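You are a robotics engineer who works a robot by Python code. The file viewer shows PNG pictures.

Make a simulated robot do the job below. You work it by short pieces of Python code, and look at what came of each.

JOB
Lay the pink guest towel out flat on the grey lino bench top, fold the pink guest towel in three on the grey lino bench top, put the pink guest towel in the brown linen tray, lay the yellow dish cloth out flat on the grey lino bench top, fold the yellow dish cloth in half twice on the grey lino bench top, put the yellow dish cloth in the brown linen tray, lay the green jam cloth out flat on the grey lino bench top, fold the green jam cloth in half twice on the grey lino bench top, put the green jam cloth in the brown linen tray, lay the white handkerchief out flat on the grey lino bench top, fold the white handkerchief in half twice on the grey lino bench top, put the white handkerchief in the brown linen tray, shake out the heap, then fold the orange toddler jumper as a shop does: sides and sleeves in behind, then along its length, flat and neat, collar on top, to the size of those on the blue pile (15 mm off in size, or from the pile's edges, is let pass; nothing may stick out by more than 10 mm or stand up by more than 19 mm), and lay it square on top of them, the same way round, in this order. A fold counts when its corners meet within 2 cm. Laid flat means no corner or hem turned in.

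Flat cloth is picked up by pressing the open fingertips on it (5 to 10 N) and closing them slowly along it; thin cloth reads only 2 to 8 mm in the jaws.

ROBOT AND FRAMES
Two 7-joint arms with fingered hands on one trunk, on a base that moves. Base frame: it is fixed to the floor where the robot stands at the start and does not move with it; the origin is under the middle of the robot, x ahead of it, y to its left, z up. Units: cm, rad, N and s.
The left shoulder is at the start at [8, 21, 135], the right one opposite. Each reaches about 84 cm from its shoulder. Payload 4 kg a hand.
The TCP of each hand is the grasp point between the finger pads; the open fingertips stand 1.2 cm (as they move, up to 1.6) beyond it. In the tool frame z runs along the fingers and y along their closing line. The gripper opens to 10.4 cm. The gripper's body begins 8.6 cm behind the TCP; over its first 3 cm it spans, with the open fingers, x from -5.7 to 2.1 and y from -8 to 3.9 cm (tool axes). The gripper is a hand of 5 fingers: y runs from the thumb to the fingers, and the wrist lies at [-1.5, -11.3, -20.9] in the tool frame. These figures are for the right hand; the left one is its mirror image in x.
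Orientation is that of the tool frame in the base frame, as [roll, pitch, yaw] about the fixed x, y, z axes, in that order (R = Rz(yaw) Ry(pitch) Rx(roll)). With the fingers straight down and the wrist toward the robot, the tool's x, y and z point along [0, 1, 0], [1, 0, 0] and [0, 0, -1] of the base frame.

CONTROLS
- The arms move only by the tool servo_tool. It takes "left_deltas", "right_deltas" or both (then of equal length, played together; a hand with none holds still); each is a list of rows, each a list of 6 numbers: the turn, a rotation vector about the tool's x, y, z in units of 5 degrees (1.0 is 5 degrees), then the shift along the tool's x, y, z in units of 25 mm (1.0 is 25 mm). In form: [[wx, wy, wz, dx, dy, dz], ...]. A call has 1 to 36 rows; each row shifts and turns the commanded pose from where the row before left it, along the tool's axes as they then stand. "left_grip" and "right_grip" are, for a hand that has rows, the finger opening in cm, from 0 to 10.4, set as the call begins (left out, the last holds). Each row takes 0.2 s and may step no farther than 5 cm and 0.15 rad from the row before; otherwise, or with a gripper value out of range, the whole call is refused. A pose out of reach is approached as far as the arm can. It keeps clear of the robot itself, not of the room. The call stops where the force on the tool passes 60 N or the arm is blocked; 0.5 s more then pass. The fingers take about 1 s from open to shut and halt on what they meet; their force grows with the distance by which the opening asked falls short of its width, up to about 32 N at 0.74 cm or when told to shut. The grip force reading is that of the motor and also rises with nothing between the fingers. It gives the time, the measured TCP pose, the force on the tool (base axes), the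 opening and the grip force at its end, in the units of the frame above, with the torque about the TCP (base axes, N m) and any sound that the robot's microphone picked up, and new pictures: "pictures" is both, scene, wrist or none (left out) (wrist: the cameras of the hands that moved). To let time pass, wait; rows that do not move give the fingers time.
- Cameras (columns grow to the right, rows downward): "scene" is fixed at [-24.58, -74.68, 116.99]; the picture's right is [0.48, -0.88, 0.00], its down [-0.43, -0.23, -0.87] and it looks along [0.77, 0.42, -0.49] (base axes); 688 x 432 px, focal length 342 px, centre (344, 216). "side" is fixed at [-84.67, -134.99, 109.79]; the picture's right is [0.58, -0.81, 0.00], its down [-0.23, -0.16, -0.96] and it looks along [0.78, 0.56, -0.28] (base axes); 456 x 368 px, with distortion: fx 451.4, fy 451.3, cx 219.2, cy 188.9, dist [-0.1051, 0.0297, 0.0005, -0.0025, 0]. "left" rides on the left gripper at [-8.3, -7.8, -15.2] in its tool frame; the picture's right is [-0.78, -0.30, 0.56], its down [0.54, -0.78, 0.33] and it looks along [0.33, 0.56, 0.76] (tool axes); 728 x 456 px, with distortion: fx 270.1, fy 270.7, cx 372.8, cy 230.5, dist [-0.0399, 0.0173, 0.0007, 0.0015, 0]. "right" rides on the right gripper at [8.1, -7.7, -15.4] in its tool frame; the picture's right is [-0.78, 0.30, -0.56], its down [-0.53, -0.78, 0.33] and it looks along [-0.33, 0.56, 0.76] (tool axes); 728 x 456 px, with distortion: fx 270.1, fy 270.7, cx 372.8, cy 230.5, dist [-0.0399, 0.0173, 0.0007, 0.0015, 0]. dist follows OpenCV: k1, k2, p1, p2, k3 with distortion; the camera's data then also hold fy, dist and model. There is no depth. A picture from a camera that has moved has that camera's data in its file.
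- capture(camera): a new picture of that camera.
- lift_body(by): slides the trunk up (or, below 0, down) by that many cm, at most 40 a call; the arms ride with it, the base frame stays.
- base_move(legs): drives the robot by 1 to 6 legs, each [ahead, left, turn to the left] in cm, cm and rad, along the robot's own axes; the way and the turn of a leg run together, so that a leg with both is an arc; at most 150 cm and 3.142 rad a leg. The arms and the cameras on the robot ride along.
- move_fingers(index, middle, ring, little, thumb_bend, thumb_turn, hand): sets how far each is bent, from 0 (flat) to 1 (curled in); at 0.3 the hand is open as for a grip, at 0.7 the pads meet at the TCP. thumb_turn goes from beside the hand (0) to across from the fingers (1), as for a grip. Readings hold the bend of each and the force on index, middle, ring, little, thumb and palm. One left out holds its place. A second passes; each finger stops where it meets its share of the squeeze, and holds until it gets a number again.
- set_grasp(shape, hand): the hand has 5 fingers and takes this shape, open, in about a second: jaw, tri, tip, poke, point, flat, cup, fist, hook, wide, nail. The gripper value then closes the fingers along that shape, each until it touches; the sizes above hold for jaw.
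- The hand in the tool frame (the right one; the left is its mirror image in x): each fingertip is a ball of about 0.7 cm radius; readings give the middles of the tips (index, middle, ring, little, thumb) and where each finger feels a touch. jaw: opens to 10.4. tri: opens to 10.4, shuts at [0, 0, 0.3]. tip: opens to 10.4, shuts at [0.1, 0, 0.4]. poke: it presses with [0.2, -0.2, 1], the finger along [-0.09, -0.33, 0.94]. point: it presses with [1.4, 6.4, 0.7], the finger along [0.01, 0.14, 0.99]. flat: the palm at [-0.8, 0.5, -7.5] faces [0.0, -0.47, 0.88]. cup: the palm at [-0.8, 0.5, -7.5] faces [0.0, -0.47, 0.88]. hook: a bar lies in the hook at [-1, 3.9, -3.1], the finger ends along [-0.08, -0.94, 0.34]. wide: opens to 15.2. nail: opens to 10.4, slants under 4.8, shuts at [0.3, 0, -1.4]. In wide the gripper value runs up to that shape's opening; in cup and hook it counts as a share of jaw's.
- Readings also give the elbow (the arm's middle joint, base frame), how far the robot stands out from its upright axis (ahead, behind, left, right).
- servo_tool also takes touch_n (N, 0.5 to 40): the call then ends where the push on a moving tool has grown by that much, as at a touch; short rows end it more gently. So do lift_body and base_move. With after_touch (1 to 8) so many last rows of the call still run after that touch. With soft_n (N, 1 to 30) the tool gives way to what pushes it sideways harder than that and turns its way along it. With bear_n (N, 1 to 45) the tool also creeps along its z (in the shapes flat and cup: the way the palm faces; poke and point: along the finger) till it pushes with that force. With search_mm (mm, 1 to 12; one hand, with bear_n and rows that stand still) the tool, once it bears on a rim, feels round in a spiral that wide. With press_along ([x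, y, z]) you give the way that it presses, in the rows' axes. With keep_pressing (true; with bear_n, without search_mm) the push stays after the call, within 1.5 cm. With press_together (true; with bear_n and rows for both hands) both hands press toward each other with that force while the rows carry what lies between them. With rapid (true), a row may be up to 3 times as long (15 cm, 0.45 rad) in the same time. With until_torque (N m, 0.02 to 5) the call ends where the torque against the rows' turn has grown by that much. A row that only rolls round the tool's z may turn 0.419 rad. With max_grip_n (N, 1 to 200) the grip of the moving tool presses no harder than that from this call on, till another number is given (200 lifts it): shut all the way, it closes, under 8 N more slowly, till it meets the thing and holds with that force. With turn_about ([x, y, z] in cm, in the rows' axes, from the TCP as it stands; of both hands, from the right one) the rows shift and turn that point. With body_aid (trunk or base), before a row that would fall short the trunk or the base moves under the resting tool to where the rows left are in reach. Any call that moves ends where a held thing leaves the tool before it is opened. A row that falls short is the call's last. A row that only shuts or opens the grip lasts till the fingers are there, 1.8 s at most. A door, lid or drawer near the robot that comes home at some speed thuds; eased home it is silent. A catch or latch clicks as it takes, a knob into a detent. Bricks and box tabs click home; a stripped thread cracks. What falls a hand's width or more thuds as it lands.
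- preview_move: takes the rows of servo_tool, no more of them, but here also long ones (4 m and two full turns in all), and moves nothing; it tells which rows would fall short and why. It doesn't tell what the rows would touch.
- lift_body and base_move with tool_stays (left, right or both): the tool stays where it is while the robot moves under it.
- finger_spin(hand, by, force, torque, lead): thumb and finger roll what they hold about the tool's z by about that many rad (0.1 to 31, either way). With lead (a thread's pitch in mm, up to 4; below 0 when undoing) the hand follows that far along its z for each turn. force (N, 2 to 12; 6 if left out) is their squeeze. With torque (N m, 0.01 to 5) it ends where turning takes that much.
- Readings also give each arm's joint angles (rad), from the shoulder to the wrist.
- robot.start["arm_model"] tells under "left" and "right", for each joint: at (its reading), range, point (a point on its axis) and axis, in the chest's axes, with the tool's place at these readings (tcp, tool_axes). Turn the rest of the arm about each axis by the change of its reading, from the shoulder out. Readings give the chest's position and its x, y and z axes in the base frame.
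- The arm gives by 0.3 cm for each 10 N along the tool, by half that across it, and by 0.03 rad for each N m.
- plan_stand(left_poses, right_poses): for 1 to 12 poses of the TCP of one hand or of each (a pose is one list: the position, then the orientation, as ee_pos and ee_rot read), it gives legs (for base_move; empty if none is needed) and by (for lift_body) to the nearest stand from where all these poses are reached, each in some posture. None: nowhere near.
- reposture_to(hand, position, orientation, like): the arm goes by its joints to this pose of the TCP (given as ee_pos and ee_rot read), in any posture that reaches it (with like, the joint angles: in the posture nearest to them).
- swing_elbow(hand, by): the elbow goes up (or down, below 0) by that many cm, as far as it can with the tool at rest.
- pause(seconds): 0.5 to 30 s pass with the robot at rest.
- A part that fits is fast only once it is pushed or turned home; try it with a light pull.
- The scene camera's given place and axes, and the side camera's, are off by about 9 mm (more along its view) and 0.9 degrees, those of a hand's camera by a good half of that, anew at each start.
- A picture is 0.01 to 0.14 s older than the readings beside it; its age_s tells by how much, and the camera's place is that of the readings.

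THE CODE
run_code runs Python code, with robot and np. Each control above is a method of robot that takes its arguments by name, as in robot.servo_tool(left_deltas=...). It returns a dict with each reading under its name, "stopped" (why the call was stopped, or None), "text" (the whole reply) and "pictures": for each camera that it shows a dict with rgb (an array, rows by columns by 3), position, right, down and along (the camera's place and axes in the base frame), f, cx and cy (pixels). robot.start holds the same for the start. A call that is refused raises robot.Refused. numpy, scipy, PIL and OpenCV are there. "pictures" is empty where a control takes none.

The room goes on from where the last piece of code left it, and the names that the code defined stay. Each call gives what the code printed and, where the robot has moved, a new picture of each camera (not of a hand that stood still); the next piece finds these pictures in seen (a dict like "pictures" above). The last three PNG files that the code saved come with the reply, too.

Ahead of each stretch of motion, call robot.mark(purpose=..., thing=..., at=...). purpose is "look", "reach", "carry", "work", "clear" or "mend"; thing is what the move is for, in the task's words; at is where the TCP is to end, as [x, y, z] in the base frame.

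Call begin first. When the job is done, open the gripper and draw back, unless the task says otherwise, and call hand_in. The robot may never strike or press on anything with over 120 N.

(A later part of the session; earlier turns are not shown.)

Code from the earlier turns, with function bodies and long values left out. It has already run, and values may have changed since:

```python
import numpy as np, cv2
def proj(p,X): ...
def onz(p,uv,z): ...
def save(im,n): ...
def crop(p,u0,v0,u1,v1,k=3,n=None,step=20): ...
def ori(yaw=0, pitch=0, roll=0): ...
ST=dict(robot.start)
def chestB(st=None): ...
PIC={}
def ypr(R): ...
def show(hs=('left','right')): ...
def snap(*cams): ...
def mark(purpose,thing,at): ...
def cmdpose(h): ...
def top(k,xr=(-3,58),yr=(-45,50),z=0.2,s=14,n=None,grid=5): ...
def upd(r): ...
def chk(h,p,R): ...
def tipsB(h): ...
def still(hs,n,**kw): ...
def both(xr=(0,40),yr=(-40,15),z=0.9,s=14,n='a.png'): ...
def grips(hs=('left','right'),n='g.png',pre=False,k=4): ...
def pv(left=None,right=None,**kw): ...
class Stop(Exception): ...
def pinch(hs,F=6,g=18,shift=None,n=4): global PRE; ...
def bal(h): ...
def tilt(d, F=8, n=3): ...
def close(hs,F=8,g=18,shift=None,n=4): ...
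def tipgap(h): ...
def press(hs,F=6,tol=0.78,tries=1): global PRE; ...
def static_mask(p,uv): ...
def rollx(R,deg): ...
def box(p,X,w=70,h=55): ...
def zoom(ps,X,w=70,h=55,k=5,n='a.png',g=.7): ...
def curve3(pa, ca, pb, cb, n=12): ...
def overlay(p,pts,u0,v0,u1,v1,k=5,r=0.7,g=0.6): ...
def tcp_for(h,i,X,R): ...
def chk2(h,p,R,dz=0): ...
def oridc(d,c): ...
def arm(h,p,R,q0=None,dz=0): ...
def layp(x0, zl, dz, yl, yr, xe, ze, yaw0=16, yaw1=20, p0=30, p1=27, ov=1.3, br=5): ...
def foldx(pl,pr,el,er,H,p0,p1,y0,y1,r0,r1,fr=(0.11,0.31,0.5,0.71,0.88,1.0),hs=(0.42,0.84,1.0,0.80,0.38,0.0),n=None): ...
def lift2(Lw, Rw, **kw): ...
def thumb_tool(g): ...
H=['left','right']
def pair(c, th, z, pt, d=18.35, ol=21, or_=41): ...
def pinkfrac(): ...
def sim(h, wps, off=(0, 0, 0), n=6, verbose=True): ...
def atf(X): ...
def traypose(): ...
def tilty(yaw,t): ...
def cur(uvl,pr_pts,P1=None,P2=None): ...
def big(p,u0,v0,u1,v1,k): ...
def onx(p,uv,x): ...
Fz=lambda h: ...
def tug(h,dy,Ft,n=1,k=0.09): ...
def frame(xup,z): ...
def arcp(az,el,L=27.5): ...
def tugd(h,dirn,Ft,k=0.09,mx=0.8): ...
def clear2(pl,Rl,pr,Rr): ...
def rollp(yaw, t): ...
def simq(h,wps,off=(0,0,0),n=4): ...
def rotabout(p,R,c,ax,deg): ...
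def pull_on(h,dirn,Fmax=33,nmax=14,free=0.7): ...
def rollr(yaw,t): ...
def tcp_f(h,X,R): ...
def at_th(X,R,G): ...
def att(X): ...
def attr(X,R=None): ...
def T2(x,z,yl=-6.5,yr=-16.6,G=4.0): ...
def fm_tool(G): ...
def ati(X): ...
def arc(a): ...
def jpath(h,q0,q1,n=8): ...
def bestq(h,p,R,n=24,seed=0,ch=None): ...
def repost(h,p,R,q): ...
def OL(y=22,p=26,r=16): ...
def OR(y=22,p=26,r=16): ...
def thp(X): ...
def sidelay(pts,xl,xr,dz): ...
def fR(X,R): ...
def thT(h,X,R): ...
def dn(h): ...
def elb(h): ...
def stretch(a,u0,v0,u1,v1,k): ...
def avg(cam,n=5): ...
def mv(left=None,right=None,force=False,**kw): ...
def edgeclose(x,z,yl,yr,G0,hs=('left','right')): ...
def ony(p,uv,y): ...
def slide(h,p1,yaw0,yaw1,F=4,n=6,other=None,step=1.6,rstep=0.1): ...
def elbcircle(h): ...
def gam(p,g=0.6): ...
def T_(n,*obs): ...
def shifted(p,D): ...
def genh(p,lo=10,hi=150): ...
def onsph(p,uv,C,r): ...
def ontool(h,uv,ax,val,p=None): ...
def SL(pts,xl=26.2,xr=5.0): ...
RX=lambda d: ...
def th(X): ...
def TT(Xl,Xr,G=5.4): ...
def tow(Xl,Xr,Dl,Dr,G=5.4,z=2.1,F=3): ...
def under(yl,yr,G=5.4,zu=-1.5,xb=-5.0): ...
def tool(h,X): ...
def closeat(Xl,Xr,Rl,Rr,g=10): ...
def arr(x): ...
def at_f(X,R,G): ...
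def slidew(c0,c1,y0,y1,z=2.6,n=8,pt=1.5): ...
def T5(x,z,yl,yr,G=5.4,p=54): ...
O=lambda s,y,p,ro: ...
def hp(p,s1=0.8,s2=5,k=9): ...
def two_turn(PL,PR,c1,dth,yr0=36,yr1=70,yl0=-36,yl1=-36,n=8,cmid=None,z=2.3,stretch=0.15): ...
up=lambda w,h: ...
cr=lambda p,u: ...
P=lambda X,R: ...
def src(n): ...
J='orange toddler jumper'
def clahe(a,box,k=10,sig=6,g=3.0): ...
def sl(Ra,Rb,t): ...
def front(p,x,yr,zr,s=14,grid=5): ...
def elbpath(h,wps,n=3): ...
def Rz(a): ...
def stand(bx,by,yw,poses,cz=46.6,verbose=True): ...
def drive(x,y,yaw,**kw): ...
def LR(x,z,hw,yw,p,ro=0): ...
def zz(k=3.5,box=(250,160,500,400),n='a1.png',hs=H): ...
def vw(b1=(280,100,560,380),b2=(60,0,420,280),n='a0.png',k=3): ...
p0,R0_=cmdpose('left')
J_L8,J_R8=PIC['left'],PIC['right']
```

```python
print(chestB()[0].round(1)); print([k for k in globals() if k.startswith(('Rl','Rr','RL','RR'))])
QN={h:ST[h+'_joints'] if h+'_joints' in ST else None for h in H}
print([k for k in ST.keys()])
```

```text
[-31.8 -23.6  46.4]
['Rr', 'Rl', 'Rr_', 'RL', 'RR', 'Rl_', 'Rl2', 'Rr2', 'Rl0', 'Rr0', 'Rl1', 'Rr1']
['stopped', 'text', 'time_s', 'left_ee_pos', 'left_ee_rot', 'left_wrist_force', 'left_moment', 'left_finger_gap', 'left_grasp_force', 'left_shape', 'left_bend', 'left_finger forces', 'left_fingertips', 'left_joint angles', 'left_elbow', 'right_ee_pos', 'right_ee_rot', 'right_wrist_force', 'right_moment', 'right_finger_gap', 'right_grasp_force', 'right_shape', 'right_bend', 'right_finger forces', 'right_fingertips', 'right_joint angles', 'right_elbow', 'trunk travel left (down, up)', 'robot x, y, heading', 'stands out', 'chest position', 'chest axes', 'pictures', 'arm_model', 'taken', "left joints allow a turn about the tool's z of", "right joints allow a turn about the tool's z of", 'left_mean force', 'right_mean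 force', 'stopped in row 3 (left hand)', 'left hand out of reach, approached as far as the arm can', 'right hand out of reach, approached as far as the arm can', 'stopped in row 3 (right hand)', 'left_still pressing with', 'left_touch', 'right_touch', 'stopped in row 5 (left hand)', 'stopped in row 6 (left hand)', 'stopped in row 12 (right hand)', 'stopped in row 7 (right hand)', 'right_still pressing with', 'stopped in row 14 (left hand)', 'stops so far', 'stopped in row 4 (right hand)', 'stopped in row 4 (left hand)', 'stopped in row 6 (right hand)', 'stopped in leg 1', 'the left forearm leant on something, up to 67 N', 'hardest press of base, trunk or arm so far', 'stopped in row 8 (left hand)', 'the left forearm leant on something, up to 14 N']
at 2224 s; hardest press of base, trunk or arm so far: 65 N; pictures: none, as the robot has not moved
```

```python
QN={h:ST[h+'_joint angles'] for h in H}
for n in ('Rl0','Rr0','Rl1','Rr1','Rl2','Rr2'): print(n,ypr(globals()[n]).round(0))
poses=[('left',[31.5,-24,4.2],ori(-25,5,5)),('left',[34.5,-34,2.3],ori(-80,0,10)),('left',[34.5,-26,3],ori(-80,0,10)),
       ('right',[6,-37,2.3],ori(75,0,0)),('right',[6,-25,3],ori(75,0,0)),('right',[19,-56,3],ori(0,0,0)),('right',[32,-20,4],ori(60,0,-10))]
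for b in [(-31.8,-23.6,0),(-31,-27,-15),(-32,-32,-12),(-31,-30,-8)]: stand(*b,poses)
```

```text
Rl0 [ 10.  -0. -72.]
Rr0 [55. 75. -1.]
Rl1 [-48.  24.  -0.]
Rr1 [48. 24.  0.]
Rl2 [-62. -12.   0.]
Rr2 [108.  34.   5.]
(-31.8, -23.6, 0)
   ('left', 0.0, 0.92, 4, np.float64(51.4), [24.0, 18.0, -25.0])
   ('left', 2.32, 0.0, 4, np.float64(62.6), [33.0, 12.0, -14.0])
   ('left', 0.24, 0.0, 4, np.float64(60.1), [34.0, 16.0, -14.0])
   ('right', 0.0, 0.4, 6, np.float64(36.9), [7.0, -21.0, -30.0])
   ('right', 0.0, 0.62, 6, np.float64(37.2), [9.0, -22.0, -30.0])
   ('right', 0.0, 0.88, 6, np.float64(40.9), [12.0, -24.0, -30.0])
   ('right', 0.0, 0.64, 4, np.float64(55.3), [30.0, -19.0, -21.0])
(-31, -27, -15)
   ('left', 0.0, 1.03, 6, np.float64(44.7), [17.0, 22.0, -29.0])
   ('left', 0.0, 0.61, 4, np.float64(55.6), [29.0, 24.0, -22.0])
   ('left', 0.0, 0.76, 4, np.float64(53.7), [26.0, 27.0, -23.0])
   ('right', 0.0, 0.57, 6, np.float64(40.7), [13.0, -24.0, -30.0])
   ('right', 0.0, 0.77, 6, np.float64(42.3), [17.0, -22.0, -29.0])
   ('right', 0.0, 0.94, 6, np.float64(43.7), [16.0, -24.0, -29.0])
   ('right', 0.97, 0.0, 4, np.float64(61.1), [30.0, -6.0, -13.0])
(-32, -32, -12)
   ('left', 0.0, 1.03, 6, np.float64(45.7), [18.0, 23.0, -28.0])
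   ('left', 0.0, 0.54, 4, np.float64(56.4), [29.0, 25.0, -21.0])
   ('left', 0.0, 0.65, 4, np.float64(55.2), [28.0, 28.0, -22.0])
   ('right', 0.0, 0.65, 6, np.float64(40.9), [14.0, -23.0, -29.0])
   ('right', 0.0, 0.85, 6, np.float64(43.9), [19.0, -20.0, -28.0])
   ('right', 0.0, 0.93, 6, np.float64(42.9), [16.0, -24.0, -29.0])
   ('right', 2.44, 0.0, 4, np.float64(62.7), [30.0, -5.0, -13.0])
(-31, -30, -8)
   ('left', 0.0, 1.05, 6, np.float64(46.4), [19.0, 22.0, -28.0])
   ('left', 0.0, 0.45, 4, np.float64(57.2), [31.0, 22.0, -20.0])
   ('left', 0.0, 0.6, 4, np.float64(55.7), [29.0, 26.0, -21.0])
   ('right', 0.0, 0.57, 6, np.float64(38.6), [10.0, -23.0, -30.0])
   ('right', 0.0, 0.79, 6, np.float64(41.1), [15.0, -22.0, -29.0])
   ('right', 0.0, 0.91, 6, np.float64(41.0), [13.0, -24.0, -30.0])
   ('right', 0.0, 0.09, 4, np.float64(59.7), [31.0, -8.0, -14.0])
at 2224 s; hardest press of base, trunk or arm so far: 65 N; pictures: none, as the robot has not moved
```

```python
Rc=ori(-25,5,5)
mark('reach',J,[31.5,-23.9,7.5])
mv(left=[([31.3,-22.5,11],ori(-55,4,8)),([31.5,-23.9,7.8],Rc)],right=[([14,-39,15.5],ori(70,2)),([9,-40,13],ori(72,0))],lg=4.3,rg=4.0,step=3)
show()
for c in ('left','right'): avg(c,3)
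print(tipsB('left').round(1))
vw((300,190,520,410),(150,100,500,320),k=4)
```

```text
left p [ 31.49 -23.94   7.55] ypr [-24.9   5.1   5.1] F [0.2 0.  0.1] gap 4.25 gf 0.0 ff [0.0, 0.1, 0.0, 0.0, 0.1, 0.0] elb [-6. -4. 22.]
right p [  9.08 -40.22  13.03] ypr [71.9  0.4  0.1] F [-0.9  0.1  0.5] gap 4.16 gf 0.0 ff [0.0, 0.0, 0.0, 0.1, 0.1, 0.0] elb [-18. -50.  17.]
[[ 33.7 -25.9   7.3]
 [ 34.4 -24.4   7.5]
 [ 31.2 -21.6  13.3]
 [ 31.5 -20.6  14. ]
 [ 28.9 -22.8   7. ]]
at 2226 s; hardest press of base, trunk or arm so far: 65 N; pictures: scene, right, left, side
```

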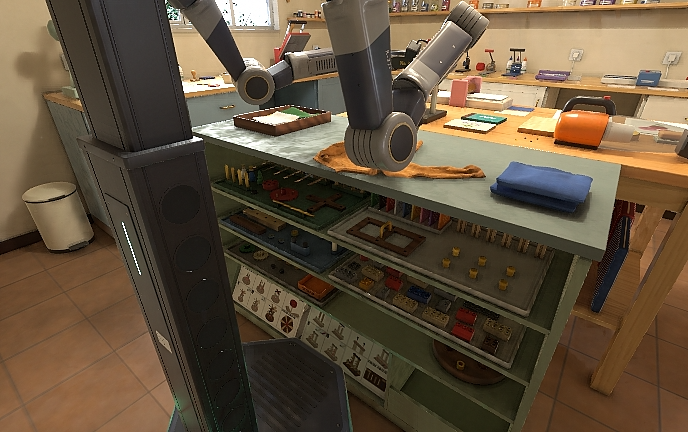

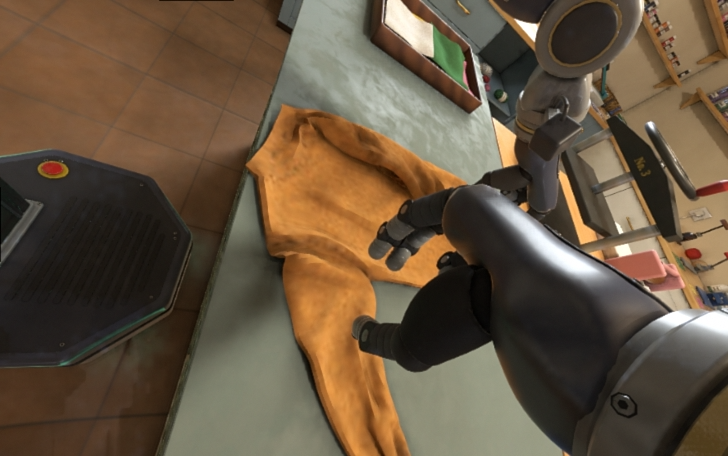

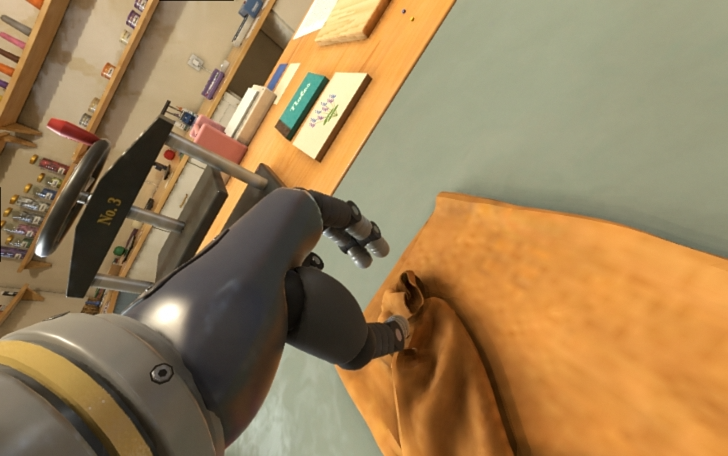

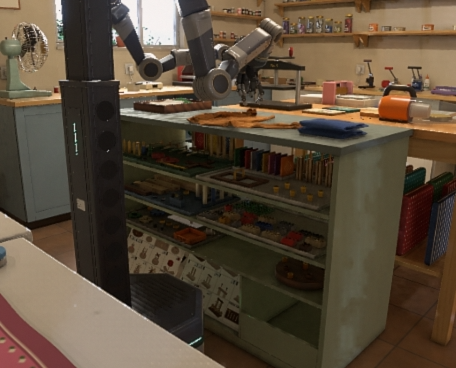

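```python
save(crop(gam(PIC['left'],.7),360,250,470,360,k=8,step=10),'a0.png')
for X in ([32.8,-25,4.2],[29.8,-23.6,4.2],[29.5,-21.9,4.0]): print(proj(PIC['left'],np.array(X)).round(1))
```

```text
[403.5 271.9]
[418.1 309.9]
[409.4 331.4]
at 2226 s; hardest press of base, trunk or arm so far: 65 N; pictures: a0.png
```

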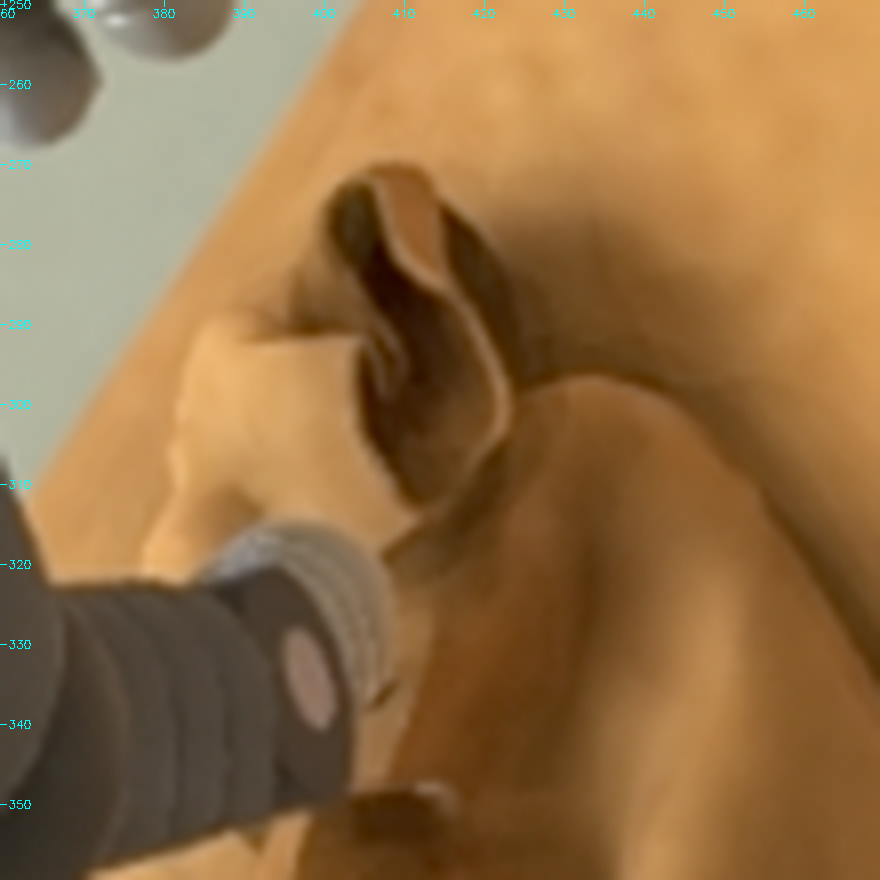

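```python
T_('lip',(PIC['left'],(404,292)),(J_L8,(416,261))); T_('near',(PIC['left'],(412,314)),(J_L8,(432,259)))
mark('reach',J,[31.4,-23.8,4.3])
mv(left=[([31.4,-23.85,4.3],Rc)],lg=3.7,step=1.5)
snap('left'); a=crop(gam(PIC['left'],.7),320,220,470,370,k=5,step=10); print(tipsB('left').round(1))
save(a,'a0.png')
```

```text
lip [ 31.4 -24.    4.7] [0.02, 0.02]
near [ 29.9 -23.1   4.4] [0.04, 0.04]
[[ 33.5 -25.7   4. ]
 [ 34.1 -24.2   4.2]
 [ 31.2 -21.5  10. ]
 [ 31.5 -20.5  10.7]
 [ 29.  -22.7   3.7]]
at 2228 s; hardest press of base, trunk or arm so far: 65 N; pictures: scene, left, side, a0.png
```

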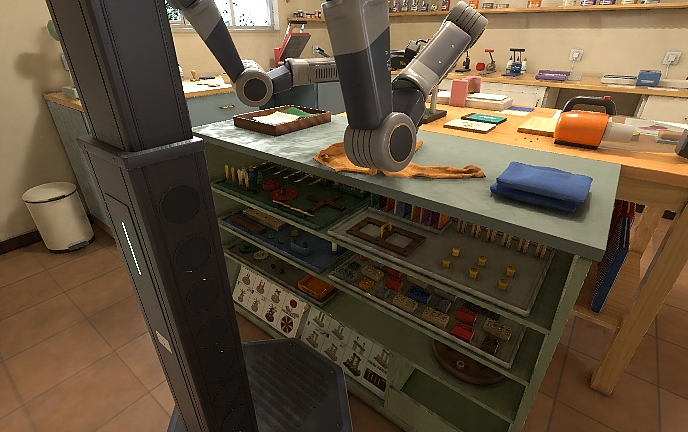

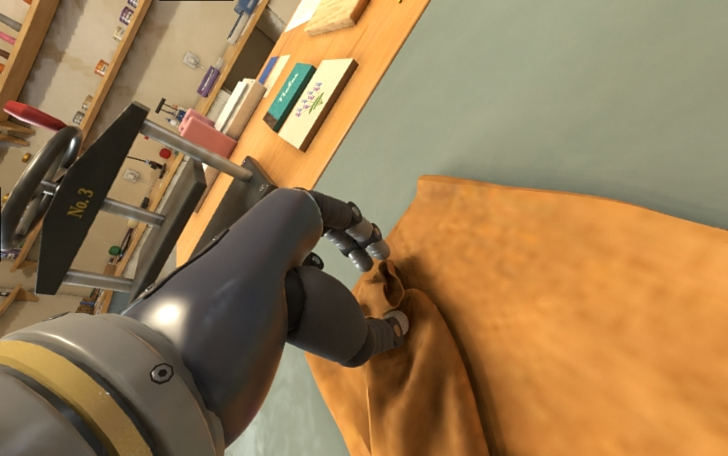

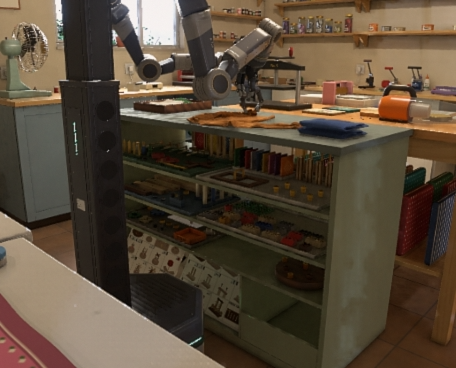

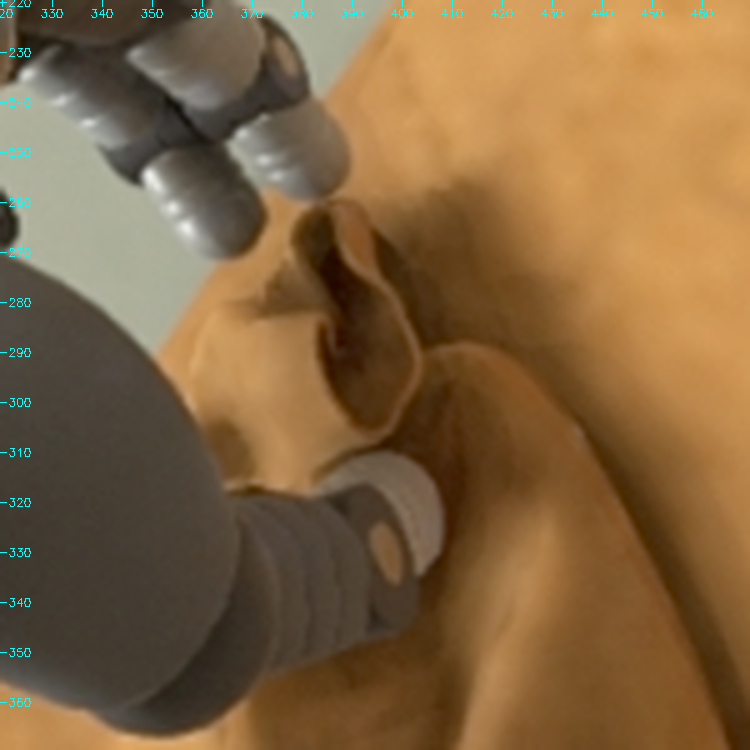

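```python
mv(left=[([31.5,-23.55,4.3],Rc)],lg=0,step=0.5,max_grip_n=9,hold=6,ease=False,force=True)
print(tipgap('left')); snap('left'); a=crop(gam(PIC['left'],.7),320,220,470,370,k=5,step=10)
mark('work',J,[33,-26,6.5])
mv(left=[([32.2,-24.5,5.8],Rc),([33.2,-26.3,6.3],ori(-15,5,5))],step=1.0,hold=1)
snap('left','right'); b=crop(gam(PIC['left'],.7),320,220,470,370,k=5,step=10); print(tipgap('left'))
save(np.hstack([a,b]),'a0.png')
```

```text
[1.18, 1.48]
[0.96, 1.24]
at 2231 s; hardest press of base, trunk or arm so far: 65 N; pictures: scene, left, side, a0.png
```

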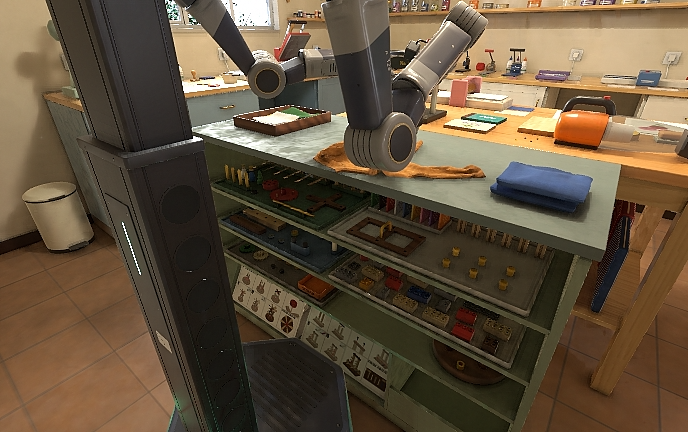

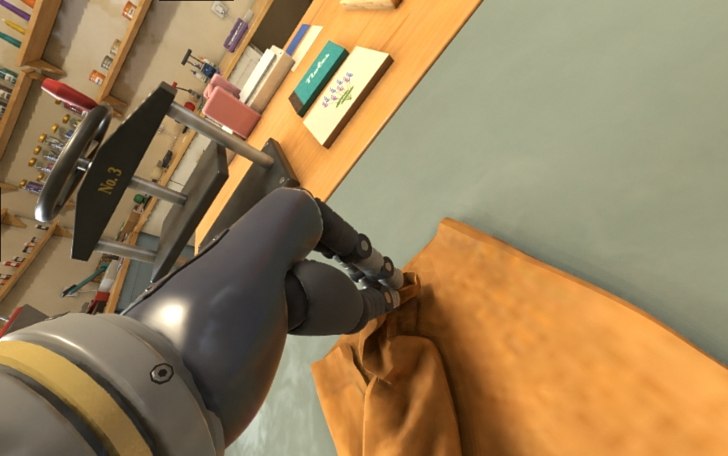

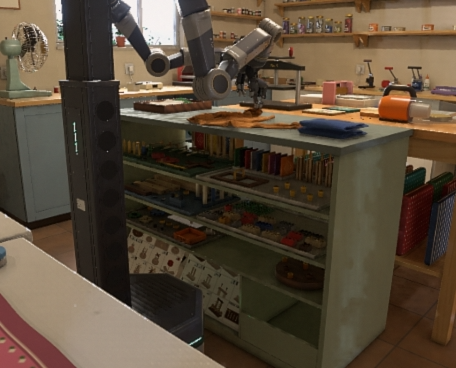

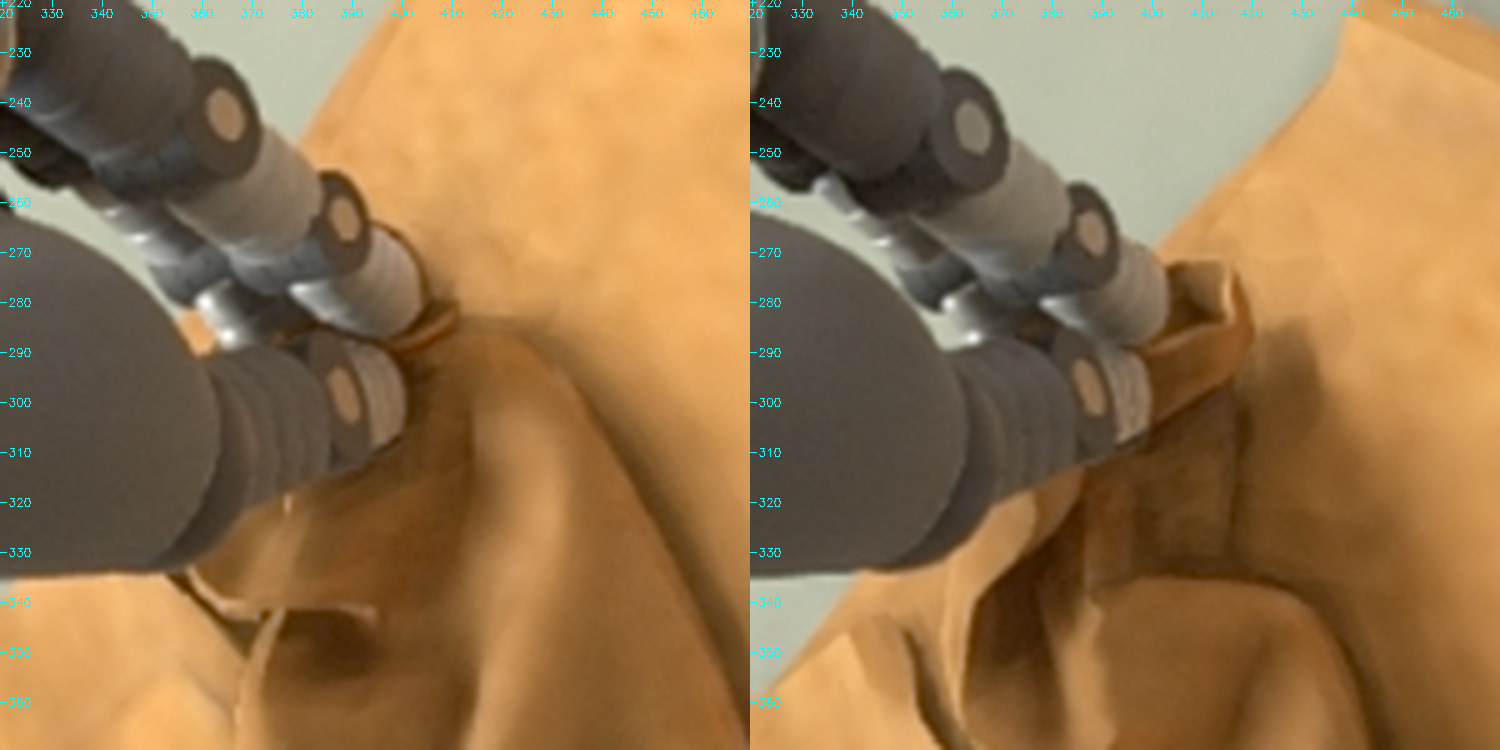

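```python
mv(left=[([35.3,-27.6,6.8],ori(-15,5,5))],step=1.0,hold=1)
for c in ('left','right','side'): avg(c,3)
save(np.hstack([crop(gam(PIC['left'],.7),280,236,500,456,k=4,step=10),crop(gam(PIC['right'],.7),230,80,450,300,k=4,step=10)]),'a0.png')
save(crop(gam(PIC['side'],.7),205,90,290,135,k=14,step=10),'a1.png')
```

```text
at 2234 s; hardest press of base, trunk or arm so far: 65 N; pictures: scene, left, side, a0.png, a1.png
```

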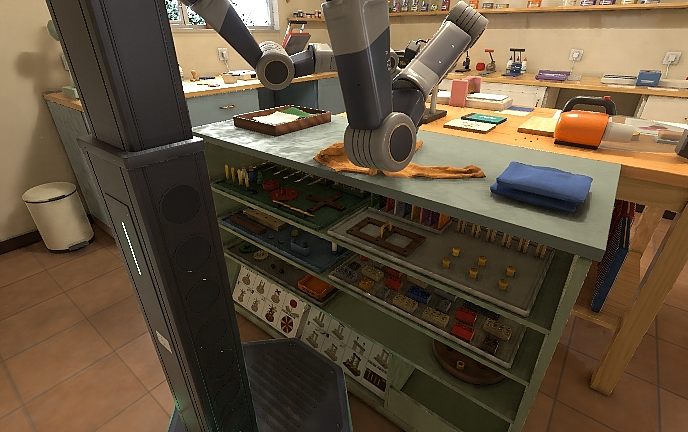

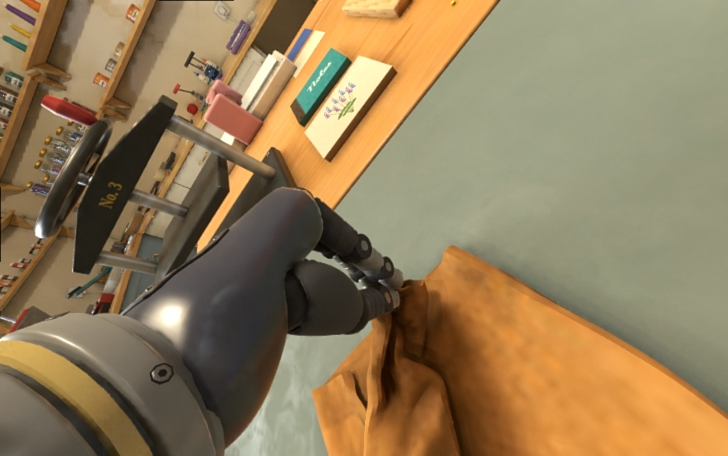

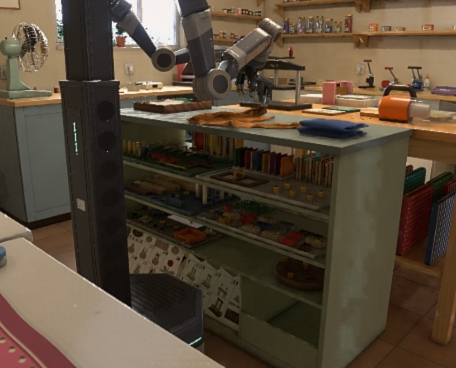

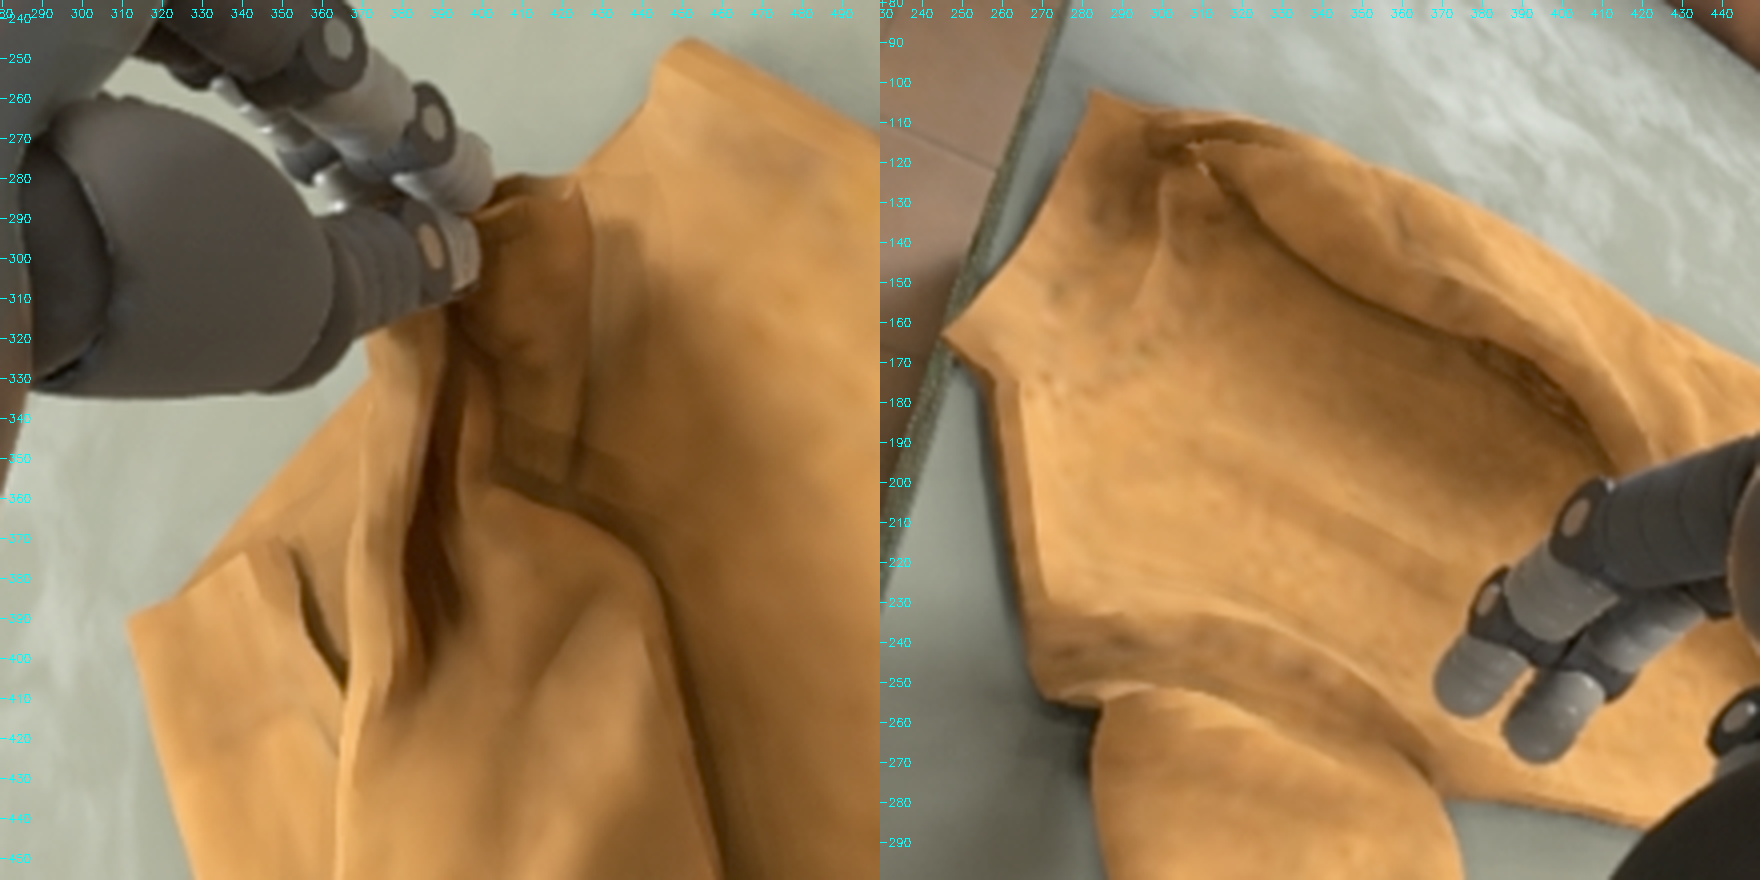

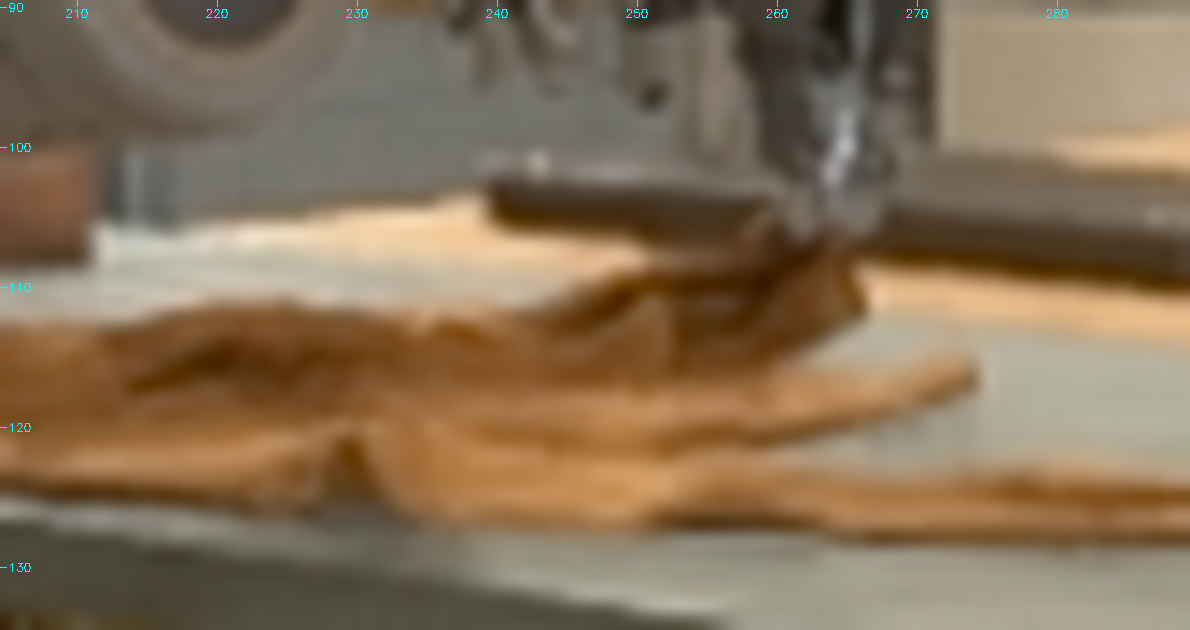

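```python
Rd=ori(-15,5,5)
mark('work',J,[33.6,-26.6,3.0])
mv(left=[([34.9,-27.4,4.2],Rd),([33.6,-26.6,3.0],Rd)],step=1.0,hold=1)
show(['left'])
mark('clear',J,[32,-27,9])
still(['left'],3,left_grip=3.0)
lift2([([33.4,-26.6,5.5],Rd),([31.5,-26.5,9.5],ori(-40,4,7))],None,step=2.5,hold=1)
for c in ('left','side'): avg(c,3)
save(crop(gam(PIC['left'],.7),300,176,580,456,k=3,step=10),'a0.png')
save(top('left',(14,42),(-38,-8),z=1.8,s=24),'a1.png')
save(crop(gam(PIC['side'],.7),205,90,290,135,k=14,step=10),'a2.png')
```

```text
left p [ 33.82 -26.53   3.03] ypr [-15.    5.1   5.2] F [0.3 0.3 1.5] gap 0.01 gf 9.3 ff [0.0, 0.0, 0.1, 0.0, 0.1, 0.1] elb [-5. -8. 24.]
at 2239 s; hardest press of base, trunk or arm so far: 65 N; pictures: scene, left, side, a0.png, a1.png, a2.png
```

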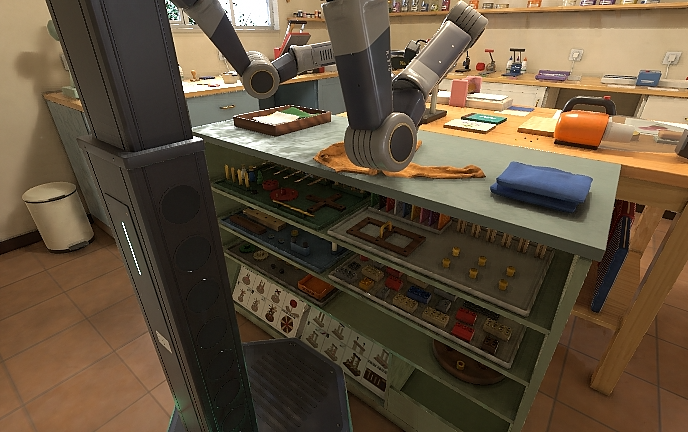

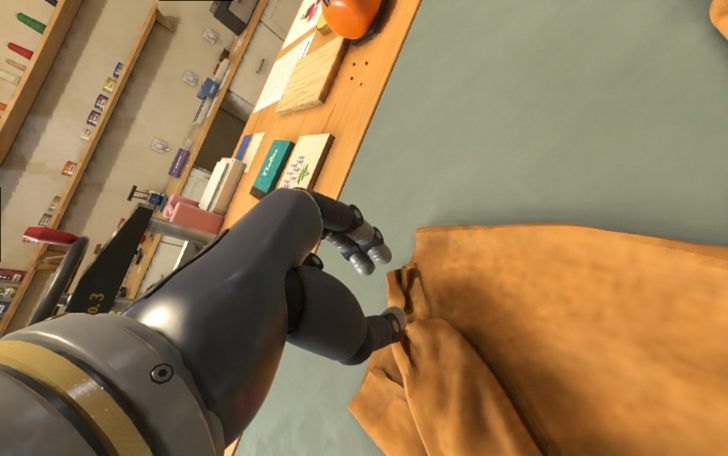

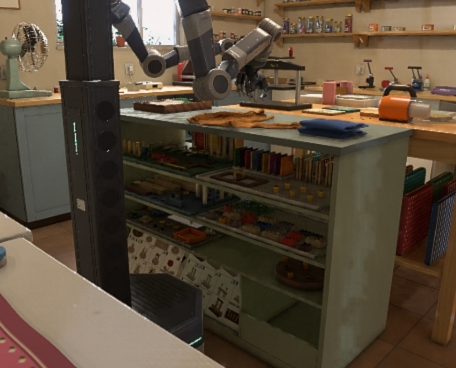

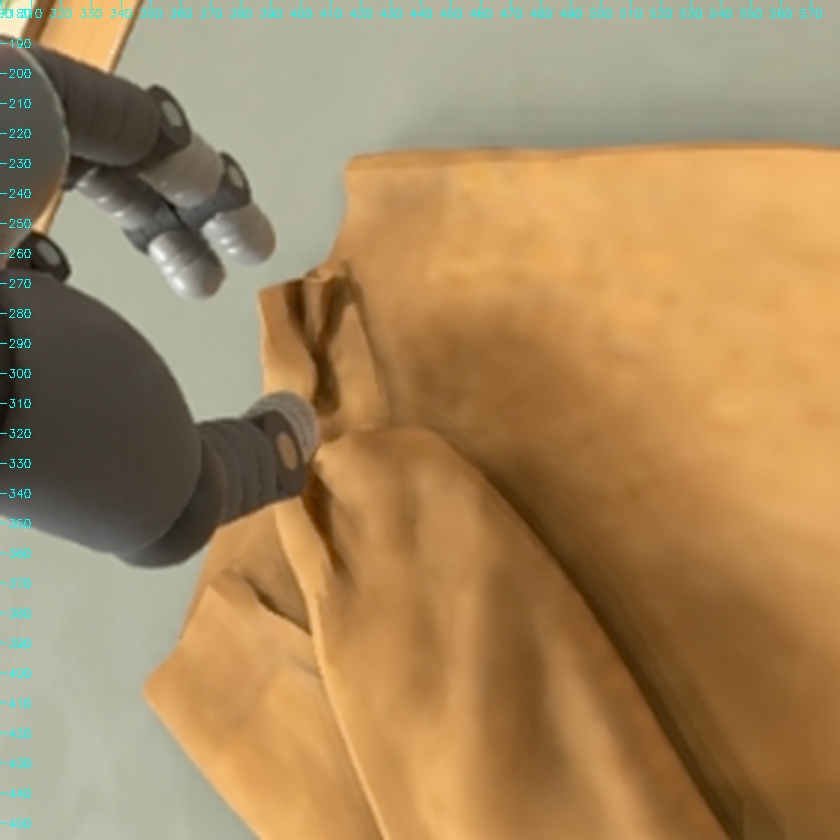

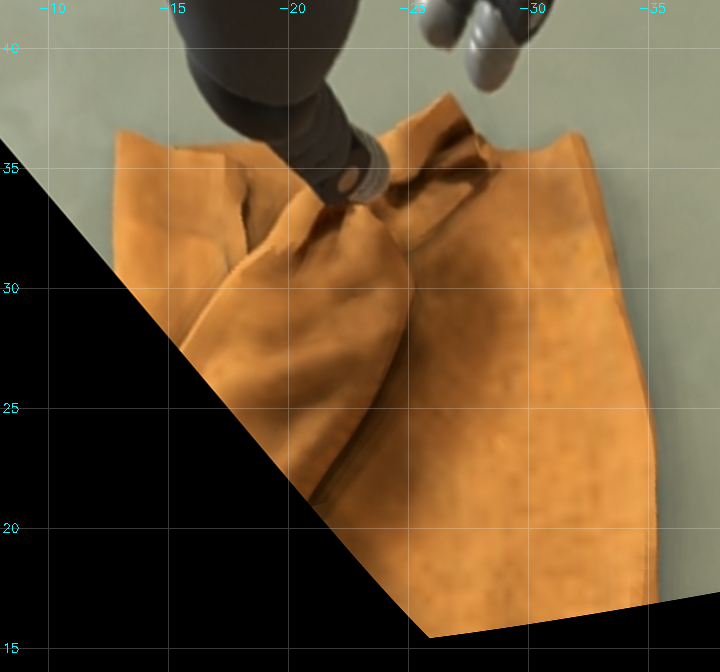

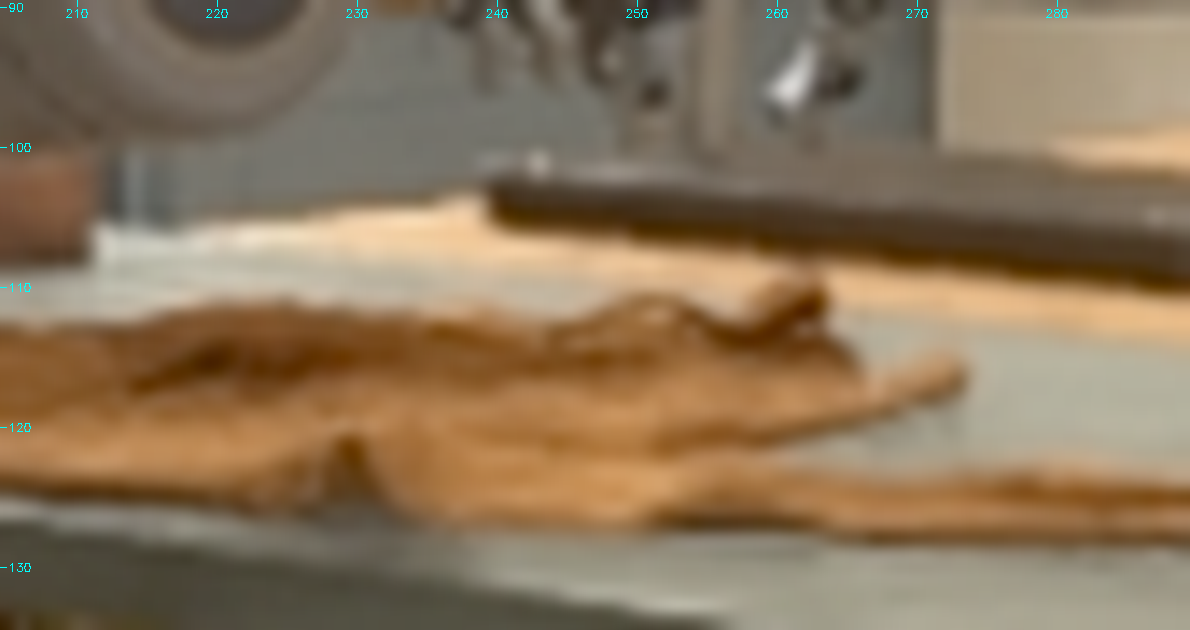

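```python
for z in (3.6,4.3): print(z,[onz(PIC['left'],uv,z).round(1).tolist() for uv in [(386,272),(388,305),(392,345),(410,326),(440,320)]])
print(proj(PIC['side'],np.array([[36,-32.5,2.0],[35,-25.8,4.3],[35,-25.8,3.3],[31,-22,4.0]])).round(1))
```

```text
3.6 [[36.6, -27.0, 3.6], [34.9, -24.3, 3.6], [32.9, -21.4, 3.6], [31.8, -23.7, 3.6], [29.5, -25.3, 3.6]]
4.3 [[35.9, -27.0, 4.3], [34.3, -24.4, 4.3], [32.4, -21.7, 4.3], [31.4, -23.9, 4.3], [29.1, -25.5, 4.3]]
[[273.7 110.8]
 [259.7 104.2]
 [259.6 106.6]
 [246.6 104.9]]
at 2239 s; hardest press of base, trunk or arm so far: 65 N; pictures: none, as the robot has not moved
```

```python
Rs=ori(10,-4,4); G=3.0
w=[(at_f([36.6,-26.0,7.0],Rs,G),Rs),(at_f([37.0,-25.9,4.4],Rs,G),Rs),(at_f([35.2,-26.1,3.7],Rs,G),Rs),(at_f([33.9,-26.2,2.8],Rs,G),Rs)]
mark('work',J,w[-1][0])
mv(left=w,step=1.5)
still(['left'],4,bear_n=3)
show(['left']); print(tipsB('left').round(1))
p0,_=cmdpose('left')
mv(left=[(p0+[0,0,3],Rs),([33.5,-29,9.5],ori(-35,3,7))],step=2.5,lg=3.9,hold=1)
for c in ('left','side'): avg(c,3)
save(crop(gam(PIC['left'],.7),300,176,580,456,k=3,step=10),'a0.png')
save(top('left',(14,42),(-38,-8),z=1.8,s=24),'a1.png')
save(crop(gam(PIC['side'],.7),205,90,290,135,k=14,step=10),'a2.png')
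```

```text
left p [ 31.63 -26.79   2.93] ypr [10.  -4.   3.8] F [-0.3 -0.5  3.2] gap 2.95 gf 0.1 ff [0.0, 0.0, 0.0, 0.0, 0.0, 0.0] elb [ -3. -11.  27.]
[[ 33.9 -27.2   2.2]
 [ 33.6 -25.5   2.5]
 [ 30.9 -24.8   8.7]
 [ 30.8 -23.7   9.4]
 [ 29.3 -27.2   2.8]]
at 2245 s; hardest press of base, trunk or arm so far: 65 N; pictures: scene, left, side, a0.png, a1.png, a2.png
```

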